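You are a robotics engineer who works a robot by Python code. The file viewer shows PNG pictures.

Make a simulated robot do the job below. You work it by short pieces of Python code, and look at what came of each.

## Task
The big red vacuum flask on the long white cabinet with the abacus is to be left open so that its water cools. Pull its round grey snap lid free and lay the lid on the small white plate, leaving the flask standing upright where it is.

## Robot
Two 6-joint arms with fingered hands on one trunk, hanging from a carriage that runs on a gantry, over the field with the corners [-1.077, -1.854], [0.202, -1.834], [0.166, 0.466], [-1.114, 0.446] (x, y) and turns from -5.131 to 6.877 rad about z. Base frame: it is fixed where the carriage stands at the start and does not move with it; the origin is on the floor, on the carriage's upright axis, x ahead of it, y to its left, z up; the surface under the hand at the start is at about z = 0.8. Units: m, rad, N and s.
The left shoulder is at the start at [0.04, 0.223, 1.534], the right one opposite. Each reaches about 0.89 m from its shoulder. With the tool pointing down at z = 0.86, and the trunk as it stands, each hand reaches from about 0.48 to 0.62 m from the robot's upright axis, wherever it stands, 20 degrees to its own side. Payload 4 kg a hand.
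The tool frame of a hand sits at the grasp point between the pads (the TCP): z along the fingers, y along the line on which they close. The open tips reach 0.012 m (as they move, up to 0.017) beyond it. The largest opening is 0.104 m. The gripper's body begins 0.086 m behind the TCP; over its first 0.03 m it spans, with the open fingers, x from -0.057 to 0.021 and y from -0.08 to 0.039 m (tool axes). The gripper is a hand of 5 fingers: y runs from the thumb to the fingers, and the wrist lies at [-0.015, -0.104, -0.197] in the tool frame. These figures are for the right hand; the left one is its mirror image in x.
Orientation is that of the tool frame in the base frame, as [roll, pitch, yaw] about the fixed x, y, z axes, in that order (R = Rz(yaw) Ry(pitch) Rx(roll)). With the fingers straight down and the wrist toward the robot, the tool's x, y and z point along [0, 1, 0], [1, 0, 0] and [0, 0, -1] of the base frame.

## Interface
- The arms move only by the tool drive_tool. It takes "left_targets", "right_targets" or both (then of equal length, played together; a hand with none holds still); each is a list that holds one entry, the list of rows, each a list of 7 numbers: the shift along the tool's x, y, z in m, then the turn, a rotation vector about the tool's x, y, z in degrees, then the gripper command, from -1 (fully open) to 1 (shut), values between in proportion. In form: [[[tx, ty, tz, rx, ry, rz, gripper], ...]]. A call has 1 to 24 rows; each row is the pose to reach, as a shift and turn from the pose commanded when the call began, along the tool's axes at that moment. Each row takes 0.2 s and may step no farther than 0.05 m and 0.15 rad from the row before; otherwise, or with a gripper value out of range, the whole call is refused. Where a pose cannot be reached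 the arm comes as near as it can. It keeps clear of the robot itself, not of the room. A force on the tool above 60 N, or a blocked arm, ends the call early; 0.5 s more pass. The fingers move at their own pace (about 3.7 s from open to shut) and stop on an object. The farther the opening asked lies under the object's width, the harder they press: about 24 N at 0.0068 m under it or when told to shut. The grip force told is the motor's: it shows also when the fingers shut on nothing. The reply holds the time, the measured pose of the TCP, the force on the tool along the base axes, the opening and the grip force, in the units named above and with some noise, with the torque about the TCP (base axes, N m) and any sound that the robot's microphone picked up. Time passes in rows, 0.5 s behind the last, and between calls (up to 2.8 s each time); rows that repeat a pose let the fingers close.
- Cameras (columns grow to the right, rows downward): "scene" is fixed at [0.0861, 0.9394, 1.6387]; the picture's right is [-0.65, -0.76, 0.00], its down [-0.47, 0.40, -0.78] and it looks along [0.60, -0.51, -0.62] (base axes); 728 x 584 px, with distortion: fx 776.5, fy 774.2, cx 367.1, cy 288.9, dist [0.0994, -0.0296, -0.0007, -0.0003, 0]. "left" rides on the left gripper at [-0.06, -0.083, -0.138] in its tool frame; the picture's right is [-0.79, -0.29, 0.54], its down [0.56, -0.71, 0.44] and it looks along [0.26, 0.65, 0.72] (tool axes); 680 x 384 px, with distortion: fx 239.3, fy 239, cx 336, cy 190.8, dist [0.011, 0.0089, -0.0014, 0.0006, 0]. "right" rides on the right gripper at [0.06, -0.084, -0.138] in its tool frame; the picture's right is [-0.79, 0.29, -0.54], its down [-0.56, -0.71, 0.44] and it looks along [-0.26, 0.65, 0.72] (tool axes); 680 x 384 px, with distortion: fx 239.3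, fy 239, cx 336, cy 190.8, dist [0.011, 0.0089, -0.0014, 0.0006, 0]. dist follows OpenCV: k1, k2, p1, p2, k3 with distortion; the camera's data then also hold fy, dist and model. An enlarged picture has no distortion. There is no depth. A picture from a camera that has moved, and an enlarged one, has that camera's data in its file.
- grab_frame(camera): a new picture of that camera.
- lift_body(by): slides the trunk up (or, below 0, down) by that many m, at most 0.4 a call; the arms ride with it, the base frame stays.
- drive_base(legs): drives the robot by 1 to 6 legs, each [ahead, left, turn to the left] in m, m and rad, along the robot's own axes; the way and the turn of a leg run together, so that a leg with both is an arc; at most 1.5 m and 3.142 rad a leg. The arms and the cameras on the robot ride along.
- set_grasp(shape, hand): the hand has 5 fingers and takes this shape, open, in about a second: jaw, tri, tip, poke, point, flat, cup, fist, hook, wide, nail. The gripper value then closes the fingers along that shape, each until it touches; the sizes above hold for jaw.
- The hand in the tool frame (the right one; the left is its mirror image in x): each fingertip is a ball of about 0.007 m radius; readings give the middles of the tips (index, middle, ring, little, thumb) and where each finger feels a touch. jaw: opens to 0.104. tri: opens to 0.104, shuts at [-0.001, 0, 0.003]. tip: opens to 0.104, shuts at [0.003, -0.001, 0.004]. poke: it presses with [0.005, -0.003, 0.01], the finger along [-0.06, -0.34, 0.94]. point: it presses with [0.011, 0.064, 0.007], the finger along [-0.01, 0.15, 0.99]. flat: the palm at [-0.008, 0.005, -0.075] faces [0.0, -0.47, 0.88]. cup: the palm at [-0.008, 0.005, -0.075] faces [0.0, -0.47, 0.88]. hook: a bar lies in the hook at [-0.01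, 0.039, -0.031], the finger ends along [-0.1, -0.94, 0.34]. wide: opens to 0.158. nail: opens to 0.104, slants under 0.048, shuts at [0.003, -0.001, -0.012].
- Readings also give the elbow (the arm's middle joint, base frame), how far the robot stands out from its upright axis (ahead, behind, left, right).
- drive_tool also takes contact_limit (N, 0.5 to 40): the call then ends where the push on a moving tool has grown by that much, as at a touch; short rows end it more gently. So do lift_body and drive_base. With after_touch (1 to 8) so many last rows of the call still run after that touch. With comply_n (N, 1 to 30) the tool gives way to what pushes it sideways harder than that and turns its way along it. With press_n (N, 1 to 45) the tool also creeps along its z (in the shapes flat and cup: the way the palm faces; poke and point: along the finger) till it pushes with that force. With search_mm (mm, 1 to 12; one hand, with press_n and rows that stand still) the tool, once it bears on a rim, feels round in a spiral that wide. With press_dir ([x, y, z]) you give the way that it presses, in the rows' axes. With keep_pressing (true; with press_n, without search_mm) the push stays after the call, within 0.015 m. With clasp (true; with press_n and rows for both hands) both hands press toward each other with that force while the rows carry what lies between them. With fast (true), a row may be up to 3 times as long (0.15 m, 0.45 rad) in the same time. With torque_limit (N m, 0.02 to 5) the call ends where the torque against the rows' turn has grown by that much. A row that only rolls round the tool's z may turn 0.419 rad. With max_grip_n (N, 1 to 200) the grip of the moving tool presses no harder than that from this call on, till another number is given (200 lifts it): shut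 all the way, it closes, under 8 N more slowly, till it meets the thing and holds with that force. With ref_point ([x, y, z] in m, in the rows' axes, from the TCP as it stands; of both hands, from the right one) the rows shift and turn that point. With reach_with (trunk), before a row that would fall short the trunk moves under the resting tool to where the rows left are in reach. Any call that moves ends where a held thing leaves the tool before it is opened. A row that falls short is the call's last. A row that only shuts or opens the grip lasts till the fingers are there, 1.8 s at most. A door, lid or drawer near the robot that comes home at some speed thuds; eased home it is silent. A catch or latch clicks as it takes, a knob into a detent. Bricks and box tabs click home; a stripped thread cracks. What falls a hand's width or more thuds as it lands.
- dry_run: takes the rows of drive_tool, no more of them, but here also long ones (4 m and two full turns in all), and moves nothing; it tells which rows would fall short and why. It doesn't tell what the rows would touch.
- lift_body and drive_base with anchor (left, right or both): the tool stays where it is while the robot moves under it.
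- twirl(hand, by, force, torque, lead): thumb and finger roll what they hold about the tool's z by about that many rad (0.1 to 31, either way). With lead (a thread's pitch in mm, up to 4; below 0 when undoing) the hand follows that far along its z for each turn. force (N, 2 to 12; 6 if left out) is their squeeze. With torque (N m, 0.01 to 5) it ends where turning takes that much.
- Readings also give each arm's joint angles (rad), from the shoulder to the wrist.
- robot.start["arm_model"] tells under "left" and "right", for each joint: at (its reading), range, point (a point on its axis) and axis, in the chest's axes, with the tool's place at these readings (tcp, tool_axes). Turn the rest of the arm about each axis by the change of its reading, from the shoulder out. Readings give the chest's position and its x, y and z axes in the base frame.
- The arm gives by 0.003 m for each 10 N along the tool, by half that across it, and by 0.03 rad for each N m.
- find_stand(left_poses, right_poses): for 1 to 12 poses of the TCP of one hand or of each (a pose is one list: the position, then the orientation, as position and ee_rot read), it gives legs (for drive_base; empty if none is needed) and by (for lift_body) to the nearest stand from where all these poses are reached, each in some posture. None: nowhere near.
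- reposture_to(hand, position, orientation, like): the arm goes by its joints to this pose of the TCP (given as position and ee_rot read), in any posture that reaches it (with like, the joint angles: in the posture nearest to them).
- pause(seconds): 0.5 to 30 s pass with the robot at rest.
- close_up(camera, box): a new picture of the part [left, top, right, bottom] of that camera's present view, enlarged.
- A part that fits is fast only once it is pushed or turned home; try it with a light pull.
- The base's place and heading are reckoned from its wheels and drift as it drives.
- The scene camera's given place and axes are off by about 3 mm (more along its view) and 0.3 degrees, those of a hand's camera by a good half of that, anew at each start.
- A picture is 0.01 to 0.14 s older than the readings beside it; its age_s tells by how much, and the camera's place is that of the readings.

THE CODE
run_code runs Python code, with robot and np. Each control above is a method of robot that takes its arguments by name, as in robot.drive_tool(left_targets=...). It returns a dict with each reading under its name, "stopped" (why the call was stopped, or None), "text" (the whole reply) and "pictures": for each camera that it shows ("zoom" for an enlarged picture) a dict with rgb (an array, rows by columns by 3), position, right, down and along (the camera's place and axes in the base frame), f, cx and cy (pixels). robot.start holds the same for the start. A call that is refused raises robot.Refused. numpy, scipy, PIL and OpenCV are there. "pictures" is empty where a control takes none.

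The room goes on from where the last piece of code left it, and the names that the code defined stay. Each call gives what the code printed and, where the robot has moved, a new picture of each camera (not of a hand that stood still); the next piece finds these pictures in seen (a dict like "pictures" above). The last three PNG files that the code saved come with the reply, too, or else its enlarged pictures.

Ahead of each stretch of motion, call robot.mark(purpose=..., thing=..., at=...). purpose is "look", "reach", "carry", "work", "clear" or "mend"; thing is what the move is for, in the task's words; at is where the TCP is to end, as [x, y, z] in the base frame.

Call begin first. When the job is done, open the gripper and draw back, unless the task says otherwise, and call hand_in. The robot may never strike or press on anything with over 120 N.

Request:
begin()

```text
The code runs in /workdir/runs/start0.
time: 0.0
left_position: [0.2999, 0.4229, 0.9807]
left_ee_rot: [3.139, 0.0, 1.572]
left_contact_force: [-0.1, -0.9, 1.2]
left_moment: [-0.02, 0.01, -0.01]
left_opening: 0.1037
left_gripper_force: 0.1
left_shape: jaw
left_fingertips: [[-0.0108, 0.0582, 0.0026], [0.0106, 0.0589, 0.0035], [0.0309, 0.0585, 0.0001], [0.0548, 0.055, -0.018], [0.0004, -0.059, 0.0021]]
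left_joint angles: [-0.644, 0.635, 0.0, 1.925, 0.291, -0.602, 0.375]
left_elbow: [-0.1008, 0.4255, 1.2936]
right_position: [0.6178, 0.085, 0.9812]
right_ee_rot: [-3.142, 0.001, 1.57]
right_contact_force: [-0.4, -0.2, -0.1]
right_moment: [-0.03, -0.04, 0.04]
right_opening: 0.1037
right_gripper_force: 0.1
right_shape: jaw
right_fingertips: [[0.0112, 0.0585, 0.0032], [-0.0103, 0.0586, 0.0038], [-0.0313, 0.0593, 0.0001], [-0.055, 0.0548, -0.0181], [0.0003, -0.0593, 0.002]]
right_joint angles: [0.953, -0.393, 0.0, 0.087, 2.375, 0.553, -2.33]
right_elbow: [0.3164, -0.0905, 1.3734]
trunk travel left (down, up): [-0.707, 0.093]
robot x, y, heading: [-0.0012, -0.0034, -0.005]
stands out: [0.693, 0.174, 0.501, 0.295]
chest position: [-0.0002, 0.0011, 1.5335]
chest axes: [[1.0, 0.0, 0.0], [0.0, 1.0, 0.0], [0.0, 0.0, 1.0]]
at 0 s; pictures: scene, right, left
```

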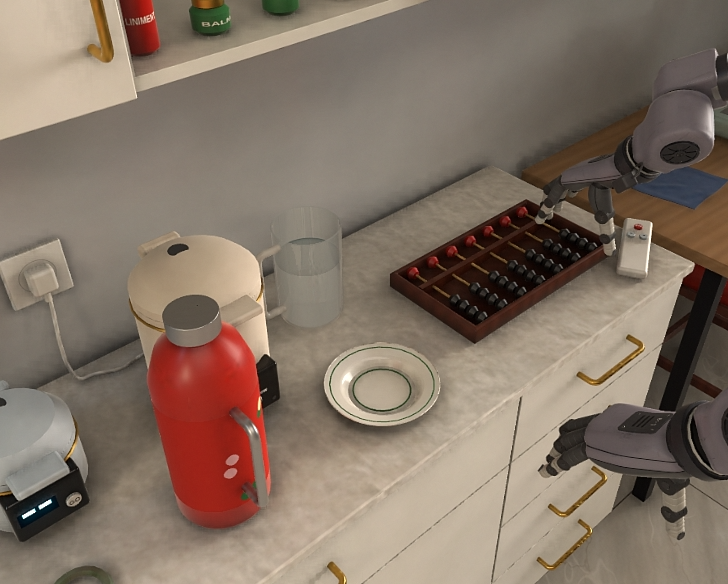

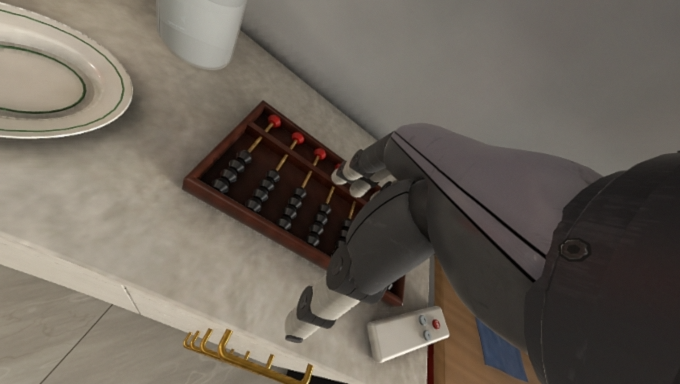

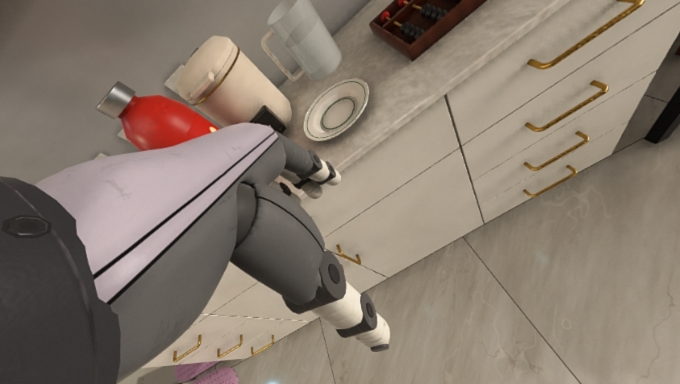

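```python
import json
S=robot.start
print(S.keys())
for k,v in S['pictures'].items():
    print(k,{a:b for a,b in v.items() if a!='rgb'})
print(S['arm_model'])
r=robot.close_up(camera='scene',box=[110,270,330,550])
print(r['text'])
r2=robot.close_up(camera='left',box=[70,40,270,190])
r3=robot.close_up(camera='scene',box=[140,280,250,370])
```

```text
dict_keys(['stopped', 'text', 'time', 'left_position', 'left_ee_rot', 'left_contact_force', 'left_moment', 'left_opening', 'left_gripper_force', 'left_shape', 'left_fingertips', 'left_joint angles', 'left_elbow', 'right_position', 'right_ee_rot', 'right_contact_force', 'right_moment', 'right_opening', 'right_gripper_force', 'right_shape', 'right_fingertips', 'right_joint angles', 'right_elbow', 'trunk travel left (down, up)', 'robot x, y, heading', 'stands out', 'chest position', 'chest axes', 'pictures', 'arm_model'])
scene {'position': array([0.0861, 0.9394, 1.6387]), 'right': array([-0.6465, -0.7629,  0.    ]), 'down': array([-0.4738,  0.4015, -0.7837]), 'along': array([ 0.5979, -0.5067, -0.6211]), 'f': 776.5, 'cx': 367.1, 'cy': 288.9, 'fy': 774.2, 'dist': array([ 0.0994, -0.0296, -0.0007, -0.0003,  0.    ]), 'model': 'radial', 'age_s': 0.02}
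right {'position': array([0.5344, 0.146 , 1.1196]), 'right': array([ 0.2894, -0.7879,  0.5436]), 'down': array([-0.7051, -0.5595, -0.4356]), 'along': array([ 0.6474, -0.2571, -0.7175]), 'f': 239.3, 'cx': 336.0, 'cy': 190.8, 'fy': 239.0, 'dist': array([ 0.011 ,  0.0089, -0.0014,  0.0006,  0.    ]), 'model': 'radial', 'age_s': 0.039}
left {'position': array([0.2156, 0.3642, 1.1198]), 'right': array([-0.2878, -0.7881, -0.5441]), 'down': array([-0.7057,  0.5586, -0.4359]), 'along': array([ 0.6475,  0.2586, -0.7169]), 'f': 239.3, 'cx': 336.0, 'cy': 190.8, 'fy': 239.0, 'dist': array([ 0.011 ,  0.0089, -0.0014,  0.0006,  0.    ]), 'model': 'radial', 'age_s': 0.044}
{'left': {'at': [-0.64472, 0.63582, 0.0, 1.92527, 0.29199, -0.60144, 0.37455], 'range': [[-1.15192, 2.96706], [-0.40143, 2.56563], [0.0, 0.0], [0.03491, 2.51327], [-2.86234, 2.86234], [-2.00713, 2.00713], [-3.00197, 3.00197]], 'point': [[0.04, 0.1523, 0.0], [0.04, 0.223, 0.0], [-0.0099, 0.2843, -0.0664], [-0.1022, 0.4274, -0.2395], [-0.0169, 0.4239, -0.2977], [0.194, 0.4388, -0.3554], [0.2272, 0.4388, -0.3992]], 'axis': [[0.0, -1.0, 0.0], [0.7993, 0.0, -0.601], [0.0, 0.0, 0.0], [-0.3569, -0.8045, -0.4747], [-0.9174, 0.2061, 0.3404], [-0.2911, -0.9308, -0.2209], [-0.6028, -0.0008, 0.7979]], 'slides': [False, False, False, False, False, False, False], 'tcp': [0.2987, 0.424, -0.5525], 'tool_axes': [[-0.0009, 1.0, 0.0004], [1.0, 0.0009, 0.0013], [0.0013, 0.0004, -1.0]]}, 'right': {'at': [0.95278, -0.392, 0.0, 0.08779, 2.37522, 0.55275, -2.33089], 'range': [[-1.15192, 2.96706], [-0.40143, 2.56563], [0.0, 0.0], [0.03491, 2.51327], [-2.86234, 2.86234], [-2.00713, 2.00713], [-3.00197, 3.00197]], 'point': [[0.04, -0.1524, 0.0], [0.04, -0.223, 0.0], [0.1178, -0.1836, -0.0553], [0.3167, -0.0915, -0.1596], [0.3805, -0.0529, -0.2312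], [0.5125, 0.0701, -0.3555], [0.5456, 0.0701, -0.3995]], 'axis': [[0.0, -1.0, 0.0], [-0.5794, 0.0, -0.815], [0.0, 0.0, 0.0], [0.3114, -0.9242, -0.2213], [0.8011, 0.3806, -0.4619], [-0.5788, 0.689, -0.4362], [0.6019, 0.0, -0.7986]], 'slides': [False, False, False, False, False, False, False], 'tcp': [0.617, 0.0851, -0.5528], 'tool_axes': [[0.0, 1.0, 0.0], [1.0, 0.0, 0.0001], [0.0001, 0.0, -1.0]]}}
2.09 times; it has an f, cx and cy of its own
at 0 s; pictures: 002_zoom.png, 003_zoom.png, 004_zoom.png
```

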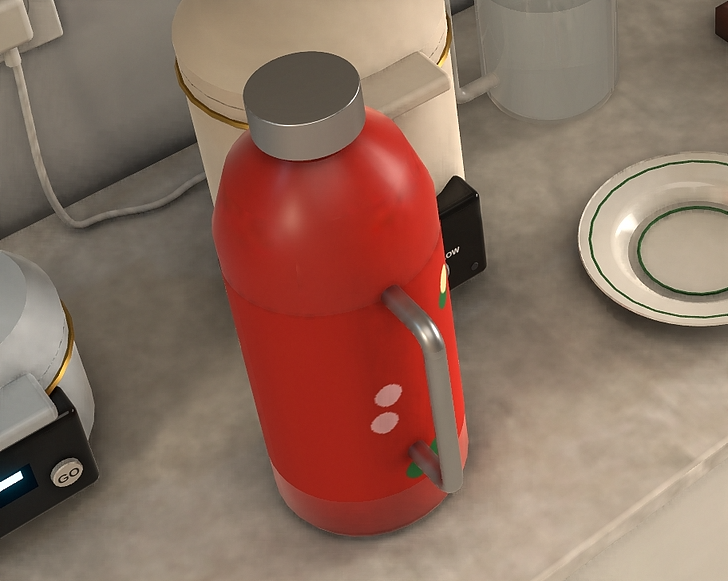

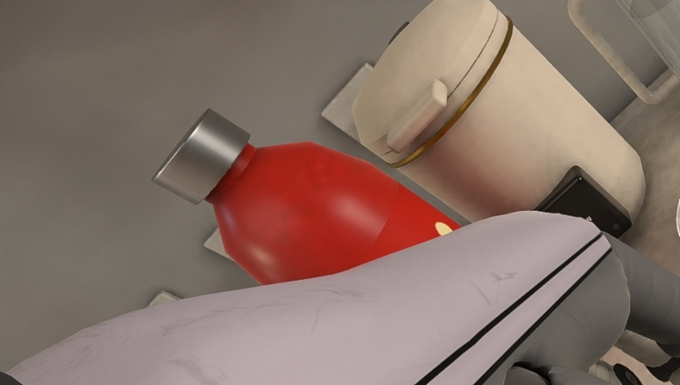

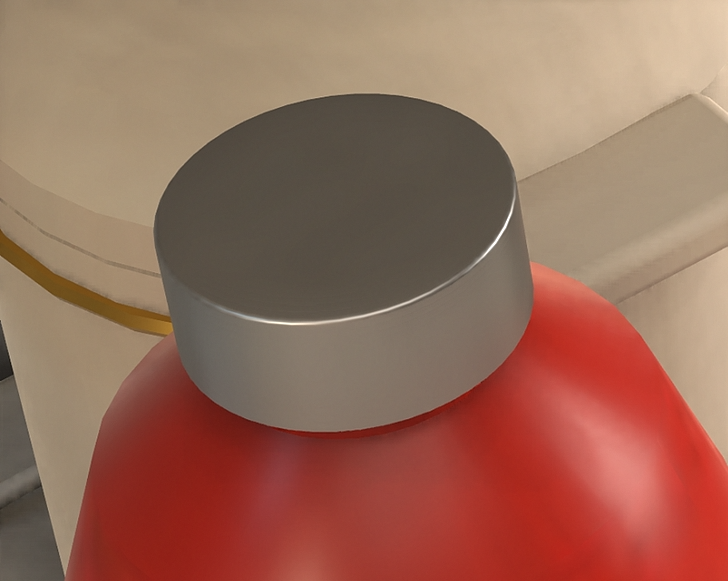

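```python
import cv2
from PIL import Image
from scipy.spatial.transform import Rotation as Rot
from scipy.optimize import least_squares
def cam_K(c): return np.array([[c['f'],0,c['cx']],[0,c.get('fy',c['f']),c['cy']],[0,0,1.]])
def cam_d(c): return np.array(c.get('dist',np.zeros(5)),float) if c.get('dist') is not None else np.zeros(5)
def cam_R(c): return np.array([c['right'],c['down'],c['along']],float)
def ray(c,u,v):
    p=cv2.undistortPoints(np.array([[[u,v]]],float),cam_K(c),cam_d(c))[0,0]
    d=cam_R(c).T@np.array([p[0],p[1],1.]); return np.array(c['position'],float),d/np.linalg.norm(d)
def proj(c,P):
    P=np.atleast_2d(P); X=(cam_R(c)@(P-np.array(c['position'])).T).T
    return cv2.projectPoints(X.reshape(-1,1,3),np.zeros(3),np.zeros(3),cam_K(c),cam_d(c))[0][:,0]
def onz(c,u,v,z):
    o,d=ray(c,u,v); return o+d*(z-o[2])/d[2]
def tri(*obs):
    A=np.zeros((3,3));b=np.zeros(3);rs=[]
    for c,u,v in obs:
        o,d=ray(c,u,v);M=np.eye(3)-np.outer(d,d);A+=M;b+=M@o;rs.append((o,M))
    p=np.linalg.solve(A,b);return p,[float(np.linalg.norm(M@(p-o))) for o,M in rs]
Z1=r['pictures']['zoom'];Z2=r2['pictures']['zoom'];Z3=r3['pictures']['zoom']
P0=S['pictures']
print({a:b for a,b in Z2.items() if a!='rgb'})
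print('lid top',tri((Z3,336,207),(Z2,180,144)))
print('plate',tri((P0['scene'],382,389),(P0['left'],338,113)))
print('abacus corner',tri((P0['scene'],476,329),(P0['right'],184,180)), tri((P0['scene'],391,274),(P0['right'],264,101)))
for uv in [(476,342),(391,287),(220,527),(382,495),(694,266),(490,167),(520,397),(262,583)]:
    print(uv,onz(P0['scene'],*uv,0.8))
a=robot.close_up(camera='scene',box=[310,325,460,445]);Z4=a['pictures']['zoom']
a=robot.close_up(camera='left',box=[270,65,410,155]);Z5=a['pictures']['zoom']
a=robot.close_up(camera='right',box=[0,0,280,160]);Z6=a['pictures']['zoom']
```

```text
{'position': array([0.2156, 0.3642, 1.1198]), 'right': array([-0.2878, -0.7881, -0.5441]), 'down': array([-0.7057,  0.5586, -0.4359]), 'along': array([ 0.6475,  0.2586, -0.7169]), 'f': 617.3, 'cx': 759.7, 'cy': 385.8, 'age_s': 0.044}
lid top (array([0.68888065, 0.67307792, 1.1060356 ]), [0.00025047356927711246, 0.0002504735692771635])
plate (array([0.68699482, 0.40146142, 0.80875334]), [0.0015797075000973351, 0.0015797075000973941])
abacus corner (array([0.67155039, 0.21916824, 0.83441613]), [0.0013236173784132296, 0.001323617378413634]) (array([0.8684874 , 0.2221627 , 0.82990228]), [0.0008592717185390425, 0.0008592717185388716])
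(476, 342) [0.67651198 0.21103729 0.8       ]
(391, 287) [0.87060176 0.21991654 0.8       ]
(220, 527) [0.64714363 0.70337802 0.8       ]
(382, 495) [0.55202397 0.51920891 0.8       ]
(694, 266) [ 0.56788658 -0.23021963  0.8       ]
(490, 167) [ 1.04588746 -0.22144884  0.8       ]
(520, 397) [0.55192123 0.24962384 0.8       ]
(262, 583) [0.55069944 0.70595914 0.8       ]
at 0 s; pictures: 005_zoom.png, 006_zoom.png, 007_zoom.png
```

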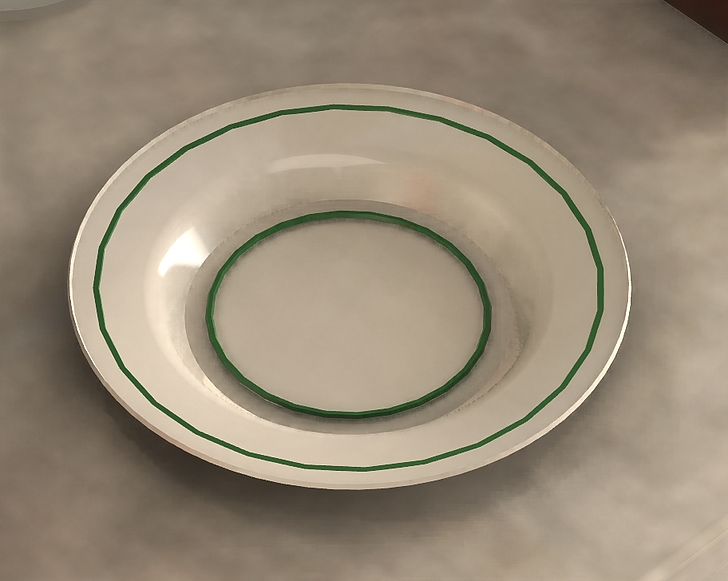

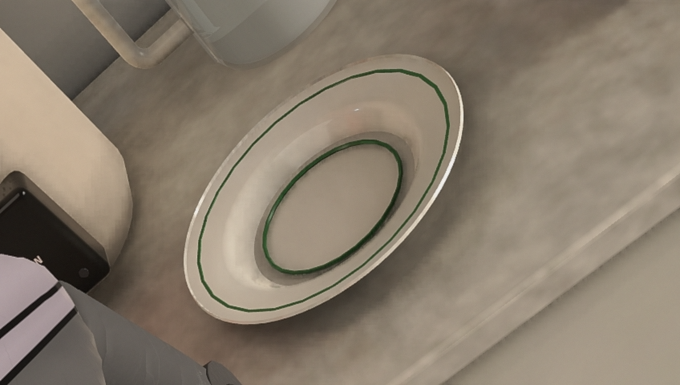

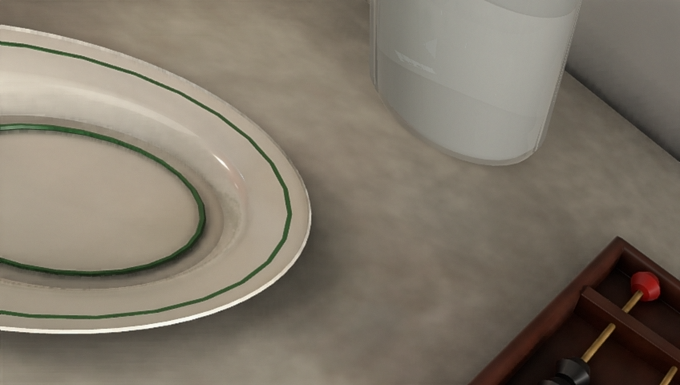

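```python
def fitcirc(obs,x0):
    def res(x):
        out=[]
        for c,pts in obs:
            for u,v in pts:
                p=onz(c,u,v,x[2]); out.append(np.hypot(p[0]-x[0],p[1]-x[1])-x[3])
        return out
    s=least_squares(res,x0);return s.x,np.abs(s.fun).max()
print('inner green',fitcirc([(Z4,[(210,315),(348,214),(487,318),(348,415),(250,240),(448,385)]),(Z5,[(266,245),(365,142),(401,170),(300,272)]),(Z6,[(203,215),(30,127),(85,273),(130,149)])],[.687,.4,.81,.04]))
print('outer green',fitcirc([(Z4,[(97,287),(335,107),(601,270),(362,469),(228,127)]),(Z5,[(199,262),(380,71),(447,105),(250,310)]),(Z6,[(289,213),(5,43),(75,318)])],[.687,.4,.82,.07]))
print('rim',fitcirc([(Z4,[(69,280),(348,84),(631,285),(348,487)]),(Z5,[(185,262),(400,55),(464,110),(245,323)]),(Z6,[(311,215),(5,26),(80,332)])],[.687,.4,.82,.07]))
def lidfit(z):
    pts=np.array([onz(Z3,u,v,z) for u,v in [(155,235),(360,94),(517,185),(295,323),(200,150),(460,118),(440,282),(190,293)]])
    s=least_squares(lambda x:np.hypot(pts[:,0]-x[0],pts[:,1]-x[1])-x[2],[.69,.67,.03]);return s.x,np.abs(s.fun).max()
print(lidfit(1.106))
def circ(x,y,z,r,n=72):
    t=np.linspace(0,2*np.pi,n);return np.c_[x+r*np.cos(t),y+r*np.sin(t),np.full(n,z)]
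def overlay(c,curves,name,scale=1):
    im=np.ascontiguousarray(c['rgb']).copy()
    if scale!=1: im=cv2.resize(im,None,fx=scale,fy=scale,interpolation=cv2.INTER_CUBIC)
    for P in curves:
        uv=(proj(c,P)+.5)*scale-.5
        if len(uv)==1: cv2.circle(im,tuple(int(x) for x in uv[0]),3,(0,255,255),1)
        else: cv2.polylines(im,[np.round(uv*16).astype(np.int32)],False,(0,255,0),1,cv2.LINE_AA,4)
    Image.fromarray(im).save(name)
x,y,rl=lidfit(1.106)[0]
cs=[circ(x,y,1.106,rl),circ(x,y,1.078,rl),circ(x,y,.8,.058),circ(x,y,1.0,.058),circ(x,y,.835,.058)]
overlay(Z1,cs,'o1.png');overlay(Z2,cs,'o2.png');overlay(Z3,cs,'o3.png')
```

```text
inner green (array([0.68939701, 0.40113945, 0.80618602, 0.04211612]), np.float64(0.0028306073087747893))
outer green (array([0.68891127, 0.40124697, 0.82104616, 0.07632444]), np.float64(0.0030269589245504464))
rim (array([0.68850994, 0.40124342, 0.82293582, 0.08463322]), np.float64(0.0031287984089870824))
(array([0.68981952, 0.67284825, 0.02902075]), np.float64(0.0008395657119327805))
at 0 s; pictures: o1.png, o2.png, o3.png
```

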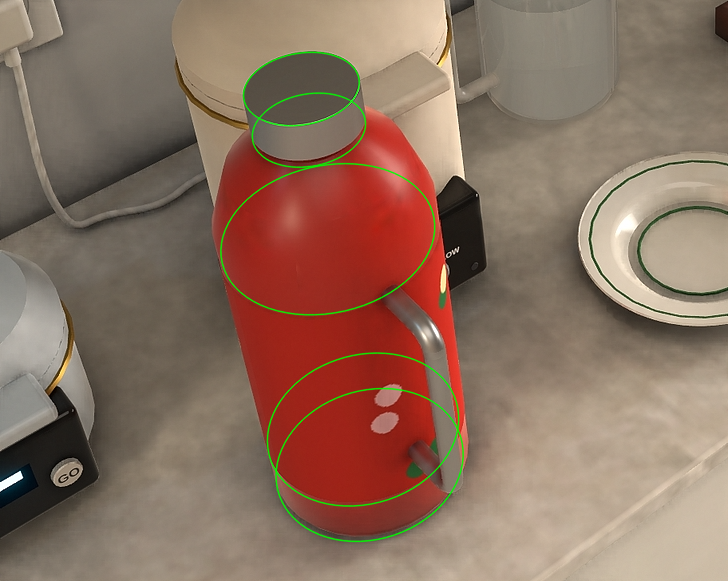

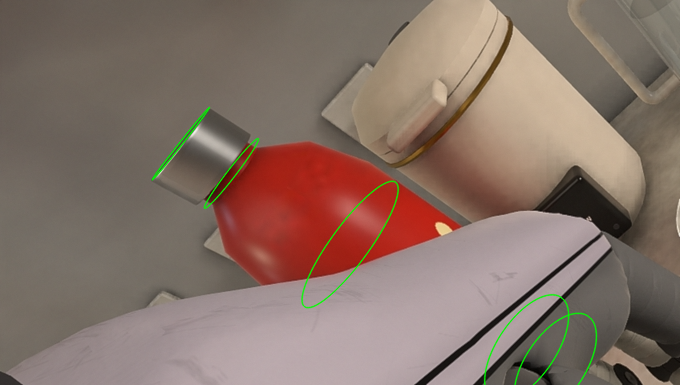

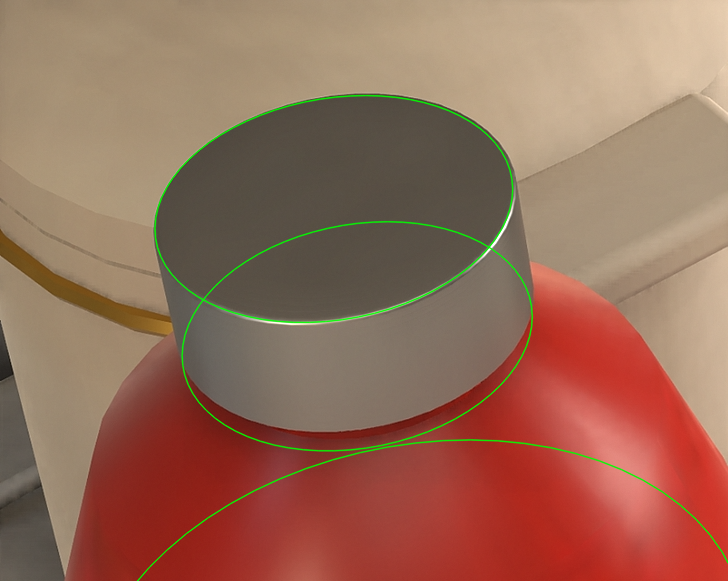

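```python
C=np.array([0.690,0.6725])
def prof(c,u,v):
    o,d=ray(c,u,v); t=((C-o[:2])@d[:2])/(d[:2]@d[:2]); p=o+t*d; return round(float(np.linalg.norm(p[:2]-C)),4),round(float(p[2]),4)
print('profile',[prof(Z2,*uv) for uv in [(208,108),(250,135),(256,148),(308,142),(360,160),(398,181),(440,210)]])
print('profile',[prof(Z2,*uv) for uv in [(152,180),(196,204),(212,205),(224,252),(262,283)]])
def oncyl(c,u,v,R):
    o,d=ray(c,u,v); a=d[:2]@d[:2]; b=2*d[:2]@(o[:2]-C); cc=(o[:2]-C)@(o[:2]-C)-R*R
    t=(-b-np.sqrt(b*b-4*a*cc))/(2*a); p=o+t*d; return p.round(4),np.degrees(np.arctan2(*(p[:2]-C)[::-1])).round(1)
print('handle roots',oncyl(Z1,390,295,.06),oncyl(Z1,416,451,.06))
az=np.radians(oncyl(Z1,390,295,.06)[1]); n=np.array([-np.sin(az),np.cos(az),0])
for uv in [(434,338),(452,485),(440,400)]:
    o,d=ray(Z1,*uv); p=o+d*((np.r_[C,0]-o)@n)/(d@n); print(uv,p.round(4),np.linalg.norm(p[:2]-C))
print('cooker vent',tri((P0['scene'],177,249),(Z2,398,33)))
print('cooker latch',tri((Z1,447,76),(Z2,440,85)))
print('panel corner',tri((Z1,458,177),(Z2,576,167)))
for uv,z in [((20,541),.81),((89,502),.81),((75,460),.87),((68,470),.9),((0,400),.95),((85,578),.8),((310,305),.8)]: print(uv,onz(P0['scene'],*uv,z).round(3))
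a=robot.close_up(camera='scene',box=[0,0,440,200])
a=robot.close_up(camera='scene',box=[510,370,728,560]);ZH=a['pictures']['zoom']
a=robot.close_up(camera='scene',box=[510,40,728,280]);ZR=a['pictures']['zoom']
```

```text
profile [(0.0278, 1.106), (0.0277, 1.0821), (0.0225, 1.0756), (0.0456, 1.0558), (0.056, 1.0258), (0.0594, 0.9988), (0.0596, 0.9635)]
profile [(0.0297, 1.1057), (0.0299, 1.0823), (0.0254, 1.0757), (0.0494, 1.0563), (0.0568, 1.0293)]
handle roots (array([0.63  , 0.6711, 1.    ]), np.float64(-178.6)) (array([0.6301, 0.6699, 0.8673]), np.float64(-177.5))
(434, 338) [0.59   0.6701 1.0002] 0.10003597437703794
(452, 485) [0.5918 0.6701 0.875 ] 0.09818326518219667
(440, 400) [0.5924 0.6701 0.9486] 0.09760406505542865
cooker vent (array([0.89199237, 0.58636921, 1.03753362]), [0.000461835905712271, 0.0004618359057126146])
cooker latch (array([0.75030859, 0.55105864, 1.01328834]), [0.0026252704183420367, 0.0026252704183423923])
panel corner (array([0.78296282, 0.53350754, 0.89003717]), [0.0014702644619170179, 0.0014702644619169621])
(20, 541) [0.781 0.895 0.81 ]
(89, 502) [0.78 0.81 0.81]
(75, 460) [0.799 0.806 0.87 ]
(68, 470) [0.762 0.823 0.9  ]
(0, 400) [0.868 0.848 0.95 ]
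(85, 578) [0.691 0.857 0.8  ]
(310, 305) [0.922 0.357 0.8  ]
at 0 s; pictures: 008_zoom.png, 009_zoom.png, 010_zoom.png
```

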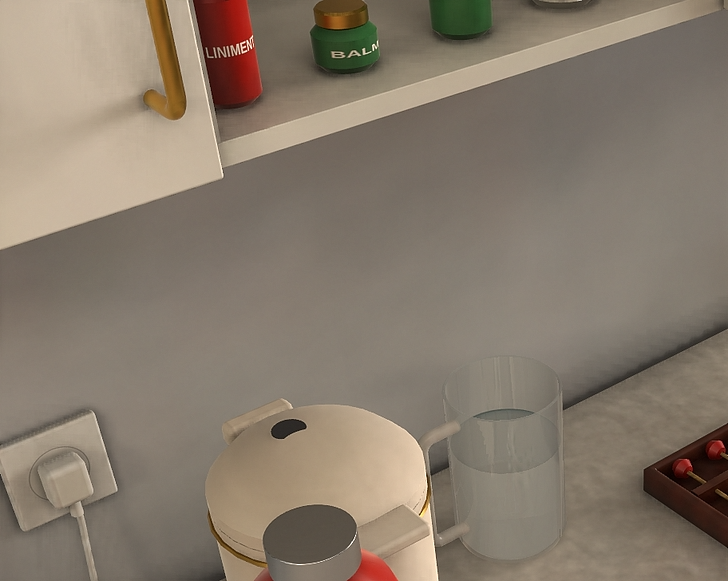

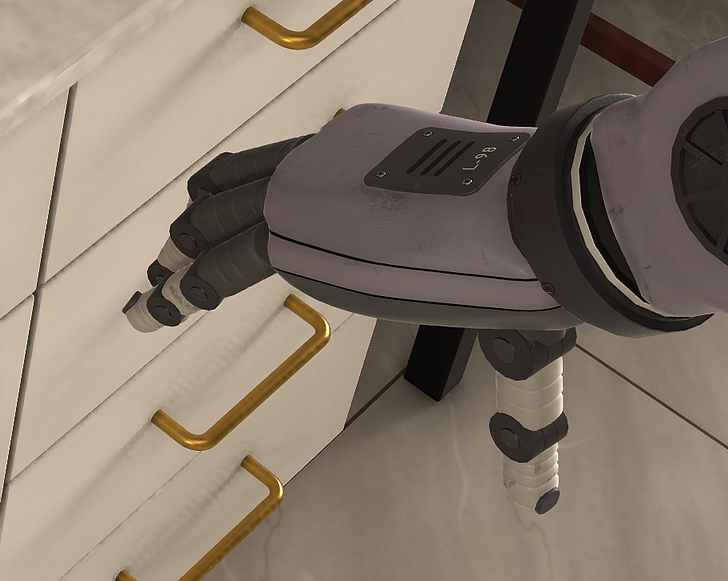

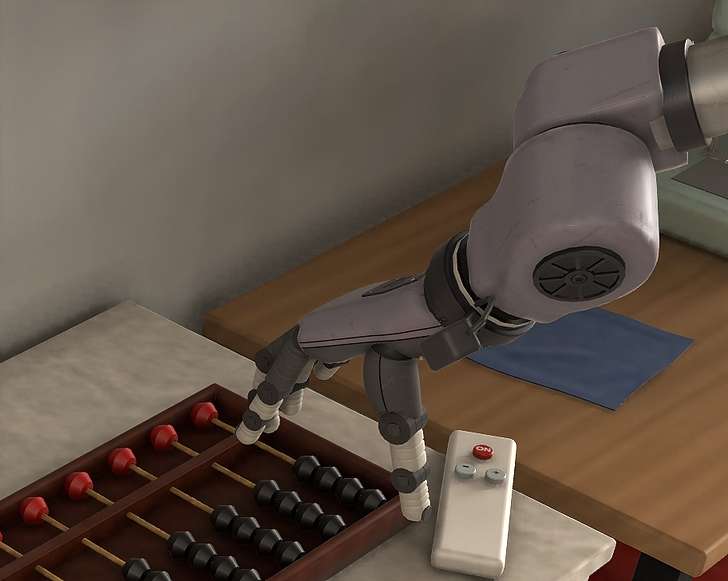

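```python
AM=S['arm_model']
def fk(h,q):
    m=AM[h];R=np.eye(3);t=np.zeros(3);pts=[]
    for i in range(7):
        p=np.array(m['point'][i]);ax=np.array(m['axis'][i]);pts.append(R@p+t)
        if np.linalg.norm(ax)<.5: continue
        Ri=Rot.from_rotvec(ax/np.linalg.norm(ax)*(q[i]-m['at'][i])).as_matrix()
        t=t+R@(p-Ri@p);R=R@Ri
    return R@np.array(m['tcp'])+t,R@np.array(m['tool_axes']).T,np.array(pts)
IDX=[0,1,3,4,5,6]
def Rz(d): return Rot.from_euler('z',d,degrees=True).as_matrix()
def ik(h,p,R,stand,q0):
    Rb=Rz(stand[3]);pc=Rb.T@(np.array(p)-np.array(stand[:3]));Rc=Rb.T@R
    rg=np.array(AM[h]['range'])[IDX]
    def full(x):
        q=np.zeros(7);q[IDX]=x;return q
    def res(x):
        a,b,_=fk(h,full(x));return np.r_[a-pc,.3*Rot.from_matrix(b@Rc.T).as_rotvec()]
    s=least_squares(res,np.clip(np.array(q0)[IDX],rg[:,0]+1e-4,rg[:,1]-1e-4),bounds=(rg[:,0],rg[:,1]))
    q=full(s.x);pts=(Rb@fk(h,q)[2].T).T+np.array(stand[:3])
    return q,np.linalg.norm(s.fun),pts
RD=np.array([[0,1,0],[1,0,0],[0,0,-1.]]).T
def Rdown(yaw): return Rz(yaw)@RD
def Rside(yaw,tilt):
    z=np.array([np.cos(np.radians(tilt)),0,-np.sin(np.radians(tilt))]);y=np.array([0,1.,0])
    return Rz(yaw)@np.c_[np.cross(y,z),y,z]
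np.set_printoptions(precision=3,suppress=True,linewidth=160)
qL0=S['left_joint angles'];qR0=S['right_joint angles']
PL=np.array([.689,.401])
for stand in [(.14,.44,1.5335,15),(.14,.44,1.40,15),(.14,.44,1.35,15),(.1,.44,1.35,20),(.1,.44,1.35,30),(.05,.44,1.35,20),(.14,.44,1.42,25)]:
    print(stand)
    for yaw,tilt in [(-45,10),(-35,15),(-30,25)]:
        q,e,pts=ik('left',np.r_[C,1.03],Rside(yaw,tilt),stand,[.5,.5,0,1.2,-1,-.5,0]);print('  L',yaw,tilt,q,round(e,4),pts[3],pts[5])
    for p,yaw in [(np.r_[C,1.095],45),(np.r_[C,1.15],45),(np.r_[PL,1.15],30),(np.r_[PL,.82],20)]:
        q,e,pts=ik('right',p,Rdown(yaw),stand,qR0);print('  R',p,q,round(e,4),pts[3],pts[5])
```

```text
(0.14, 0.44, 1.5335, 15)
  L -45 10 [ 0.133 -0.037  0.     1.254  1.615 -0.38  -0.25 ] 0.0 [0.197 0.673 1.197] [0.477 0.738 1.05 ]
  L -35 15 [ 0.068 -0.188  0.     1.354  1.006 -0.178  0.185] 0.0 [0.189 0.617 1.198] [0.471 0.698 1.067]
  L -30 25 [ 0.067 -0.299  0.     1.203 -0.451 -0.063  1.443] 0.0031 [0.197 0.581 1.207] [0.477 0.677 1.101]
  R [0.69  0.672 1.095] [ 1.115 -0.401  0.     0.035  2.79   0.631 -3.002] 0.0875 [0.489 0.442 1.421] [0.654 0.668 1.269]
  R [0.69  0.672 1.15 ] [ 1.216 -0.401  0.     0.035  2.862  0.759 -3.002] 0.1059 [0.499 0.444 1.452] [0.678 0.675 1.327]
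  R [0.689 0.401 1.15 ] [ 1.212 -0.104  0.     0.035  2.862  0.956 -3.002] 0.226 [0.547 0.355 1.442] [0.784 0.514 1.301]
  R [0.689 0.401 0.82 ] [ 0.632  0.023  0.     0.035  2.862  0.007 -2.935] 0.0311 [0.458 0.286 1.274] [0.594 0.378 1.001]
(0.14, 0.44, 1.4, 15)
  L -45 10 [ 0.045 -0.191  0.     1.735  0.713 -0.546  0.572] 0.0 [0.182 0.614 1.064] [0.477 0.738 1.049]
  L -35 15 [ 0.012 -0.35   0.     1.743  0.263 -0.466  0.787] 0.0 [0.184 0.561 1.077] [0.471 0.698 1.067]
  L -30 25 [ 0.042 -0.401  0.     1.727 -0.079 -0.554  0.963] 0.0141 [0.198 0.547 1.085] [0.479 0.691 1.094]
  R [0.69  0.672 1.095] [ 1.35  -0.401  0.     0.035  2.862  0.906 -3.002] 0.1297 [0.506 0.447 1.36 ] [0.7   0.681 1.267]
  R [0.69  0.672 1.15 ] [ 1.449 -0.401  0.     0.035  2.862  1.008 -3.002] 0.1446 [0.509 0.447 1.392] [0.71  0.684 1.323]
  R [0.689 0.401 1.15 ] [ 1.493 -0.142  0.     0.035  2.862  1.31  -3.002] 0.2528 [0.554 0.371 1.404] [0.812 0.547 1.344]
  R [0.689 0.401 0.82 ] [ 0.817 -0.012  0.     0.035  2.862  0.304 -2.955] 0.1215 [0.498 0.309 1.187] [0.675 0.423 0.948]
(0.14, 0.44, 1.35, 15)
  L -45 10 [ 0.058 -0.235  0.     1.858  0.559 -0.66   0.705] 0.0 [0.19  0.601 1.018] [0.477 0.738 1.049]
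  L -35 15 [ 0.031 -0.401  0.     1.865  0.172 -0.605  0.835] 0.0008 [0.195 0.546 1.034] [0.471 0.699 1.066]
  L -30 25 [ 0.083 -0.401  0.     1.849 -0.05  -0.72   0.941] 0.0262 [0.21  0.551 1.037] [0.48  0.706 1.092]
  R [0.69  0.672 1.095] [ 1.44  -0.401  0.     0.035  2.862  0.999 -3.002] 0.1433 [0.509 0.447 1.339] [0.709 0.684 1.268]
  R [0.69  0.672 1.15 ] [ 1.542 -0.401  0.     0.035  2.862  1.098 -3.002] 0.1559 [0.508 0.447 1.371] [0.715 0.685 1.327]
  R [0.689 0.401 1.15 ] [ 1.598 -0.151  0.     0.035  2.862  1.417 -3.002] 0.2561 [0.551 0.373 1.39 ] [0.812 0.553 1.361]
  R [0.689 0.401 0.82 ] [ 0.914 -0.03   0.     0.035  2.862  0.479 -2.968] 0.1518 [0.515 0.32  1.164] [0.711 0.444 0.947]
(0.1, 0.44, 1.35, 20)
  L -45 10 [ 0.213 -0.322  0.     1.647  0.578 -0.657  0.598] 0.0 [0.191 0.595 1.037] [0.477 0.738 1.049]
  L -35 15 [ 0.195 -0.401  0.     1.642  0.276 -0.579  0.746] 0.017 [0.193 0.568 1.045] [0.473 0.718 1.059]
  L -30 25 [ 0.244 -0.401  0.     1.618  0.038 -0.678  0.877] 0.0437 [0.207 0.573 1.05 ] [0.482 0.727 1.085]
  R [0.69  0.672 1.095] [ 1.473 -0.378  0.     0.035  2.862  1.035 -3.002] 0.125 [0.472 0.473 1.349] [0.66  0.723 1.286]
  R [0.69  0.672 1.15 ] [ 1.571 -0.393  0.     0.035  2.862  1.132 -3.002] 0.1319 [0.467 0.477 1.38 ] [0.655 0.731 1.344]
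  R [0.689 0.401 1.15 ] [ 1.599 -0.033  0.     0.035  2.862  1.386 -3.002] 0.2468 [0.532 0.372 1.39 ] [0.799 0.544 1.362]
  R [0.689 0.401 0.82 ] [ 0.926  0.053  0.     0.035  2.862  0.464 -2.922] 0.1425 [0.495 0.327 1.168] [0.695 0.446 0.95 ]
(0.1, 0.44, 1.35, 30)
  L -45 10 [ 0.322 -0.401  0.     1.441  0.752 -0.713  0.36 ] 0.02 [0.202 0.601 1.059] [0.48  0.76  1.038]
  L -35 15 [ 0.313 -0.401  0.     1.431  0.642 -0.621  0.414] 0.0577 [0.2   0.6   1.058] [0.475 0.762 1.034]
  L -30 25 [ 0.355 -0.401  0.     1.424  0.389 -0.69   0.569] 0.0888 [0.21  0.606 1.063] [0.479 0.778 1.061]
  R [0.69  0.672 1.095] [ 1.485 -0.221  0.     0.035  2.862  1.11  -3.002] 0.1524 [0.5   0.501 1.351] [0.684 0.753 1.29 ]
  R [0.69  0.672 1.15 ] [ 1.586 -0.232  0.     0.035  2.862  1.216 -3.002] 0.1572 [0.496 0.503 1.385] [0.681 0.759 1.353]
  R [0.689 0.401 1.15 ] [ 1.608  0.154  0.     0.035  2.862  1.455 -3.002] 0.2762 [0.566 0.391 1.393] [0.834 0.559 1.368]
  R [0.689 0.401 0.82 ] [ 0.876  0.186  0.     0.035  2.862  0.447 -2.817] 0.1723 [0.52  0.352 1.157] [0.709 0.463 0.926]
(0.05, 0.44, 1.35, 20)
  L -45 10 [ 0.36  -0.313  0.     1.436  0.59  -0.572  0.595] 0.0 [0.183 0.613 1.054] [0.477 0.738 1.049]
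  L -35 15 [ 0.337 -0.401  0.     1.425  0.198 -0.48   0.832] 0.0116 [0.183 0.583 1.061] [0.473 0.712 1.062]
  L -30 25 [ 0.388 -0.401  0.     1.384 -0.066 -0.575  0.998] 0.037 [0.196 0.587 1.068] [0.483 0.719 1.088]
  R [0.69  0.672 1.095] [ 1.469 -0.332  0.     0.035  2.862  0.962 -3.002] 0.1097 [0.433 0.461 1.347] [0.631 0.701 1.283]
  R [0.69  0.672 1.15 ] [ 1.563 -0.345  0.     0.035  2.862  1.056 -3.002] 0.1171 [0.429 0.464 1.378] [0.628 0.709 1.339]
  R [0.689 0.401 1.15 ] [ 1.592  0.001  0.     0.035  2.862  1.297 -3.002] 0.218 [0.487 0.361 1.388] [0.759 0.524 1.358]
  R [0.689 0.401 0.82 ] [ 0.958  0.075  0.     0.035  2.862  0.442 -2.927] 0.1133 [0.453 0.322 1.178] [0.662 0.437 0.967]
(0.14, 0.44, 1.42, 25)
  L -45 10 [ 0.137 -0.321  0.     1.544  0.837 -0.612  0.3  ] 0.0 [0.195 0.592 1.101] [0.477 0.738 1.05 ]
  L -35 15 [ 0.101 -0.401  0.     1.558  0.572 -0.495  0.424] 0.0166 [0.195 0.563 1.108] [0.471 0.716 1.056]
  L -30 25 [ 0.136 -0.401  0.     1.54   0.298 -0.543  0.599] 0.0487 [0.205 0.568 1.11 ] [0.477 0.73  1.076]
  R [0.69  0.672 1.095] [ 1.348 -0.317  0.     0.035  2.862  0.977 -3.002] 0.1428 [0.52  0.49  1.377] [0.692 0.74  1.281]
  R [0.69  0.672 1.15 ] [ 1.453 -0.337  0.     0.035  2.862  1.098 -3.002] 0.1522 [0.518 0.496 1.412] [0.692 0.753 1.343]
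  R [0.689 0.401 1.15 ] [ 1.45   0.032  0.     0.035  2.862  1.326 -3.002] 0.2811 [0.588 0.391 1.408] [0.843 0.565 1.334]
  R [0.689 0.401 0.82 ] [ 0.727  0.119  0.     0.035  2.862  0.19  -2.821] 0.1346 [0.514 0.323 1.185] [0.669 0.421 0.925]
at 0 s; pictures: none, as the robot has not moved
```

```python
qRb=[.9,-.2,0,.8,-.5,-.5,.5];qRa=[.7,-.2,0,.8,2.3,.7,-2.3]
for stand in [(.15,.45,1.5335,0),(.15,.45,1.5335,10),(.15,.45,1.5335,20),(.15,.45,1.5335,30),(.15,.45,1.47,20)]:
    print(stand)
    for yaw,tilt in [(-45,10),(-50,15)]:
        q,e,pts=ik('left',np.r_[C,1.03],Rside(yaw,tilt),stand,[.5,.5,0,1.2,1,-.5,0]);print('  L',yaw,tilt,q,round(e,4),pts[3],pts[5])
    for p in [np.r_[C,1.095],np.r_[C,1.15],np.r_[PL,1.1],np.r_[PL,.82]]:
        for yaw in (-20,0,20):
            q,e,pts=ik('right',p,Rdown(yaw),stand,qRa);q2,e2,_=ik('right',p,Rdown(yaw),stand,qRb);print('  R',p,yaw,q,round(e,4),'|',q2,round(e2,4))
```

```text
-0.206  0.     0.035 -1.933 -0.213  1.919] 0.0128
  R [0.689 0.401 0.82 ] 20 [ 0.668 -0.141  0.     0.035  2.727  0.048 -3.002] 0.0317 | [ 0.538 -0.265  0.     0.155 -0.596 -0.091  0.291] 0.0126
(0.15, 0.45, 1.5335, 10)
  L -45 10 [ 0.034  0.015  0.     1.375  1.634 -0.307 -0.2  ] 0.0 [0.191 0.689 1.191] [0.477 0.738 1.05 ]
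  L -50 15 [ 0.046  0.003  0.     1.413  1.299 -0.392  0.053] 0.0 [0.196 0.686 1.191] [0.485 0.754 1.067]
  R [0.69  0.672 1.095] -20 [ 1.162 -0.401  0.     0.035  2.58   0.946 -2.028] 0.1058 | [ 1.01  -0.401  0.     0.035 -0.614 -0.734  1.172] 0.1877
  R [0.69  0.672 1.095] 0 [ 0.564 -0.401  0.     1.056  2.749  1.096 -2.797] 0.0885 | [ 1.039 -0.401  0.     0.035 -0.367 -0.627  0.677] 0.1705
  R [0.69  0.672 1.095] 20 [ 0.656 -0.401  0.     0.872  2.843  0.999 -3.002] 0.0713 | [ 0.749 -0.401  0.     0.687 -0.041 -0.92  -0.013] 0.1493
  R [0.69  0.672 1.15 ] -20 [ 0.81  -0.401  0.     0.872  2.646  1.35  -2.387] 0.1233 | [ 1.172 -0.401  0.     0.035 -0.372 -0.936  1.004] 0.2022
  R [0.69  0.672 1.15 ] 0 [ 0.599 -0.401  0.     1.186  2.8    1.265 -2.855] 0.1007 | [ 1.181 -0.401  0.     0.035 -0.191 -0.812  0.565] 0.1856
  R [0.69  0.672 1.15 ] 20 [ 0.711 -0.401  0.     0.971  2.862  1.175 -3.002] 0.0882 | [ 0.743 -0.401  0.     0.914 -0.005 -1.154 -0.034] 0.1623
  R [0.689 0.401 1.1  ] -20 [ 0.155 -0.217  0.     1.868  2.634  1.425 -2.73 ] 0.0 | [ 0.221 -0.401  0.     1.586 -0.673 -1.261  0.521] 0.0342
  R [0.689 0.401 1.1  ] 0 [ 0.142 -0.139  0.     1.867  2.862  1.364 -3.002] 0.0157 | [ 0.175 -0.401  0.     1.706 -0.465 -1.239  0.116] 0.0154
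  R [0.689 0.401 1.1  ] 20 [ 0.161 -0.152  0.     1.766  2.862  1.262 -3.002] 0.1122 | [ 0.172 -0.363  0.     1.779 -0.228 -1.31  -0.244] 0.0
  R [0.689 0.401 0.82 ] -20 [ 0.382 -0.121  0.     0.671  2.353  0.62  -2.049] 0.0 | [ 0.49  -0.189  0.     0.108 -1.546 -0.494  1.956] 0.0
  R [0.689 0.401 0.82 ] 0 [ 0.327 -0.043  0.     0.708  2.778  0.419 -2.68 ] 0.0 | [ 0.364 -0.165  0.     0.364 -1.277 -0.276  1.36 ] 0.0
  R [0.689 0.401 0.82 ] 20 [ 0.637 -0.025  0.     0.035  2.86   0.015 -3.002] 0.0307 | [ 0.357 -0.176  0.     0.545 -0.243 -0.272  0.046] 0.0
(0.15, 0.45, 1.5335, 20)
  L -45 10 [ 0.152 -0.124  0.     1.22   1.54  -0.436 -0.274] 0.0 [0.202 0.661 1.2  ] [0.477 0.738 1.05 ]
  L -50 15 [ 0.167 -0.133  0.     1.255  1.272 -0.513 -0.087] 0.0 [0.208 0.66  1.202] [0.485 0.754 1.067]
  R [0.69  0.672 1.095] -20 [ 0.558 -0.401  0.     1.174  2.418  1.365 -2.301] 0.0558 | [ 1.024 -0.401  0.     0.035 -0.784 -0.956  1.427] 0.1232
  R [0.69  0.672 1.095] 0 [ 0.426 -0.401  0.     1.358  2.566  1.231 -2.709] 0.0351 | [ 0.618 -0.401  0.     0.886 -0.526 -1.063  0.628] 0.1148
  R [0.69  0.672 1.095] 20 [ 0.402 -0.401  0.     1.364  2.7    1.156 -3.002] 0.0204 | [ 0.527 -0.401  0.     1.106 -0.284 -1.076  0.135] 0.0939
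  R [0.69  0.672 1.15 ] -20 [ 0.597 -0.401  0.     1.296  2.459  1.504 -2.396] 0.0672 | [ 0.825 -0.401  0.     0.71  -0.61  -1.316  1.022] 0.1407
  R [0.69  0.672 1.15 ] 0 [ 0.473 -0.401  0.     1.466  2.609  1.379 -2.781] 0.0464 | [ 0.655 -0.401  0.     1.056 -0.44  -1.265  0.522] 0.128
  R [0.69  0.672 1.15 ] 20 [ 0.474 -0.401  0.     1.431  2.73   1.308 -3.002] 0.0366 | [ 0.575 -0.401  0.     1.237 -0.237 -1.263  0.097] 0.1059
  R [0.689 0.401 1.1  ] -20 [ 0.101  0.038  0.     1.98   2.779  1.564 -2.532] 0.0 | [ 0.111 -0.342  0.     1.759 -0.73  -1.33   0.624] 0.0
  R [0.689 0.401 1.1  ] 0 [ 0.065  0.031  0.     1.994  2.862  1.448 -2.813] 0.0333 | [ 0.079 -0.269  0.     1.865 -0.453 -1.308  0.258] 0.0
  R [0.689 0.401 1.1  ] 20 [ 0.032 -0.015  0.     1.979  2.862  1.338 -3.002] 0.0894 | [ 0.074 -0.153  0.     1.934 -0.132 -1.36  -0.055] 0.0
  R [0.689 0.401 0.82 ] -20 [ 0.222  0.005  0.     0.926  2.526  0.725 -2.063] 0.0 | [ 0.26  -0.127  0.     0.555 -1.128 -0.581  1.608] 0.0
  R [0.689 0.401 0.82 ] 0 [ 0.177  0.08   0.     0.932  2.862  0.515 -2.58 ] 0.0005 | [ 0.197 -0.094  0.     0.68  -0.882 -0.384  1.088] 0.0
  R [0.689 0.401 0.82 ] 20 [ 0.225  0.059  0.     0.781  2.862  0.335 -2.859] 0.0501 | [ 0.187 -0.069  0.     0.823 -0.173 -0.368  0.131] 0.0
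(0.15, 0.45, 1.5335, 30)
  L -45 10 [ 0.271 -0.242  0.     1.013  1.52  -0.529 -0.406] 0.0 [0.217 0.651 1.22 ] [0.477 0.738 1.05 ]
  L -50 15 [ 0.287 -0.255  0.     1.052  1.269 -0.591 -0.239] 0.0 [0.223 0.65  1.223] [0.485 0.754 1.067]
  R [0.69  0.672 1.095] -20 [ 0.405 -0.401  0.     1.464  2.257  1.463 -2.277] 0.0017 | [ 0.553 -0.401  0.     0.979 -0.849 -1.318  1.153] 0.0635
  R [0.69  0.672 1.095] 0 [ 0.329 -0.343  0.     1.575  2.485  1.337 -2.636] 0.0 | [ 0.443 -0.401  0.     1.199 -0.697 -1.189  0.706] 0.0554
  R [0.69  0.672 1.095] 20 [ 0.306 -0.241  0.     1.603  2.794  1.27  -2.977] 0.0 | [ 0.377 -0.401  0.     1.361 -0.483 -1.149  0.261] 0.0384
  R [0.69  0.672 1.15 ] -20 [ 0.455 -0.401  0.     1.568  2.283  1.585 -2.381] 0.0132 | [ 0.607 -0.401  0.     1.105 -0.788 -1.464  1.029] 0.077
  R [0.69  0.672 1.15 ] 0 [ 0.366 -0.38   0.     1.69   2.461  1.46  -2.721] 0.0 | [ 0.503 -0.401  0.     1.318 -0.634 -1.353  0.604] 0.0683
  R [0.69  0.672 1.15 ] 20 [ 0.356 -0.262  0.     1.704  2.78   1.418 -3.002] 0.0061 | [ 0.439 -0.401  0.     1.471 -0.437 -1.32   0.199] 0.0502
  R [0.689 0.401 1.1  ] -20 [ 0.01   0.263  0.     2.077  2.862  1.676 -2.297] 0.0138 | [ 0.016 -0.137  0.     1.909 -0.607 -1.461  0.767] 0.0
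  R [0.689 0.401 1.1  ] 0 [-0.048  0.217  0.     2.106  2.862  1.514 -2.572] 0.0531 | [-0.041 -0.041  0.     2.009 -0.345 -1.392  0.471] 0.0
  R [0.689 0.401 1.1  ] 20 [-0.083  0.151  0.     2.117  2.862  1.401 -2.871] 0.0989 | [-0.079  0.107  0.     2.075 -0.025 -1.362  0.215] 0.0
  R [0.689 0.401 0.82 ] -20 [ 0.09   0.136  0.     1.087  2.646  0.811 -1.974] 0.0 | [ 0.115 -0.035  0.     0.784 -0.921 -0.663  1.551] 0.0
  R [0.689 0.401 0.82 ] 0 [ 0.042  0.196  0.     1.088  2.862  0.588 -2.376] 0.0059 | [ 0.055  0.006  0.     0.878 -0.727 -0.462  1.108] 0.0
  R [0.689 0.401 0.82 ] 20 [ 0.038  0.181  0.     1.015  2.862  0.389 -2.646] 0.0507 | [ 0.037  0.045  0.     0.988 -0.176 -0.394  0.329] 0.0
(0.15, 0.45, 1.47, 20)
  L -45 10 [ 0.077 -0.212  0.     1.497  1.047 -0.486  0.175] 0.0 [0.189 0.624 1.137] [0.477 0.738 1.05 ]
  L -50 15 [ 0.107 -0.202  0.     1.509  0.92  -0.6    0.244] 0.0 [0.197 0.631 1.138] [0.485 0.754 1.067]
  R [0.69  0.672 1.095] -20 [ 0.606 -0.401  0.     1.311  2.464  1.525 -2.408] 0.0687 | [ 0.828 -0.401  0.     0.741 -0.598 -1.346  1.001] 0.1425
  R [0.69  0.672 1.095] 0 [ 0.482 -0.401  0.     1.48   2.614  1.402 -2.789] 0.0479 | [ 0.664 -0.401  0.     1.076 -0.431 -1.293  0.511] 0.1297
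  R [0.69  0.672 1.095] 20 [ 0.486 -0.401  0.     1.44   2.734  1.332 -3.002] 0.0386 | [ 0.584 -0.401  0.     1.254 -0.232 -1.291  0.094] 0.1075
  R [0.69  0.672 1.15 ] -20 [ 0.677 -0.401  0.     1.386  2.484  1.663 -2.474] 0.0767 | [ 0.879 -0.401  0.     0.879 -0.542 -1.52   0.909] 0.1516
  R [0.69  0.672 1.15 ] 0 [ 0.559 -0.401  0.     1.551  2.635  1.55  -2.835] 0.0559 | [ 0.737 -0.401  0.     1.171 -0.389 -1.466  0.466] 0.1382
  R [0.69  0.672 1.15 ] 20 [ 0.573 -0.401  0.     1.495  2.76   1.486 -3.002] 0.0491 | [ 0.661 -0.401  0.     1.336 -0.207 -1.459  0.087] 0.1157
  R [0.689 0.401 1.1  ] -20 [ 0.182  0.044  0.     2.103  2.779  1.754 -2.604] 0.0 | [ 0.191 -0.388  0.     1.877 -0.762 -1.483  0.503] 0.0
  R [0.689 0.401 1.1  ] 0 [ 0.15   0.028  0.     2.119  2.862  1.653 -2.875] 0.0342 | [ 0.165 -0.308  0.     1.985 -0.484 -1.492  0.174] 0.0
  R [0.689 0.401 1.1  ] 20 [ 0.104 -0.017  0.     2.107  2.862  1.533 -3.002] 0.0972 | [ 0.161 -0.177  0.     2.055 -0.156 -1.564 -0.082] 0.0
  R [0.689 0.401 0.82 ] -20 [ 0.106  0.014  0.     1.287  2.656  0.932 -2.24 ] 0.0 | [ 0.126 -0.179  0.     1.005 -0.862 -0.777  1.202] 0.0
  R [0.689 0.401 0.82 ] 0 [ 0.069  0.067  0.     1.285  2.862  0.757 -2.62 ] 0.0135 | [ 0.079 -0.14   0.     1.118 -0.568 -0.641  0.68 ] 0.0
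  R [0.689 0.401 0.82 ] 20 [ 0.067  0.036  0.     1.238  2.862  0.636 -2.906] 0.0646 | [ 0.071 -0.084  0.     1.216 -0.117 -0.644  0.049] 0.0
at 0 s; pictures: none, as the robot has not moved
```

```python
def marg(h,q,e):
    rg=np.array(AM[h]['range'])[IDX];x=q[IDX];return min((x-rg[:,0]).min(),(rg[:,1]-x).min())-10*e
out=[]
for sx in (.09,.12,.15):
  for sy in (.42,.45):
    for sz in (1.5335,):
      for hd in (26,30,33,36,39):
        st=(sx,sy,sz,hd)
        mL=marg('left',*ik('left',np.r_[C,1.03],Rside(-47,10),st,[.2,-.2,0,1.1,1.4,-.5,-.3])[:2])
        m1=max((min(marg('right',*ik('right',np.r_[C,z],Rdown(yw),st,[.3,-.3,0,1.5,2.5,1.3,-2.6])[:2]) for z in (1.095,1.15)),yw) for yw in (-10,0,10))
        m2=max((min(marg('right',*ik('right',np.r_[PL,z],Rdown(yw),st,[.1,.1,0,1.5,2.5,1.1,-2.0])[:2]) for z in (.82,.95)),yw) for yw in (-40,-30,-20))
        out.append((round(min(mL,m1[0],m2[0]),3),st,round(mL,3),np.round(m1,3),np.round(m2,3)))
for o in sorted(out,key=lambda o:-o[0])[:12]:print(o)
```

```text
(np.float64(0.158), (0.12, 0.42, 1.5335, 33), np.float64(0.196), array([ 0.158, 10.   ]), array([  0.192, -40.   ]))
(np.float64(0.152), (0.15, 0.42, 1.5335, 36), np.float64(0.163), array([ 0.152, 10.   ]), array([  0.174, -40.   ]))
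(np.float64(0.146), (0.12, 0.45, 1.5335, 30), np.float64(0.181), array([ 0.146, 10.   ]), array([  0.172, -40.   ]))
(np.float64(0.139), (0.15, 0.45, 1.5335, 33), np.float64(0.139), array([ 0.141, 10.   ]), array([  0.152, -40.   ]))
(np.float64(0.127), (0.09, 0.45, 1.5335, 26), np.float64(0.249), array([ 0.127, 10.   ]), array([  0.215, -40.   ]))
(np.float64(0.122), (0.12, 0.45, 1.5335, 33), np.float64(0.159), array([0.16, 0.  ]), array([  0.122, -40.   ]))
(np.float64(0.121), (0.15, 0.42, 1.5335, 39), np.float64(0.141), array([ 0.182, 10.   ]), array([  0.121, -40.   ]))
(np.float64(0.107), (0.09, 0.42, 1.5335, 30), np.float64(0.107), array([ 0.159, 10.   ]), array([  0.217, -40.   ]))
(np.float64(0.106), (0.09, 0.45, 1.5335, 30), np.float64(0.106), array([0.162, 0.   ]), array([  0.15, -40.  ]))
(np.float64(0.1), (0.15, 0.45, 1.5335, 36), np.float64(0.111), array([ 0.159, 10.   ]), array([  0.1, -40. ]))
(np.float64(0.097), (0.12, 0.42, 1.5335, 30), np.float64(0.233), array([ 0.097, 10.   ]), array([  0.242, -40.   ]))
(np.float64(0.087), (0.15, 0.42, 1.5335, 33), np.float64(0.192), array([ 0.087, 10.   ]), array([  0.225, -40.   ]))
at 0 s; pictures: none, as the robot has not moved
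```

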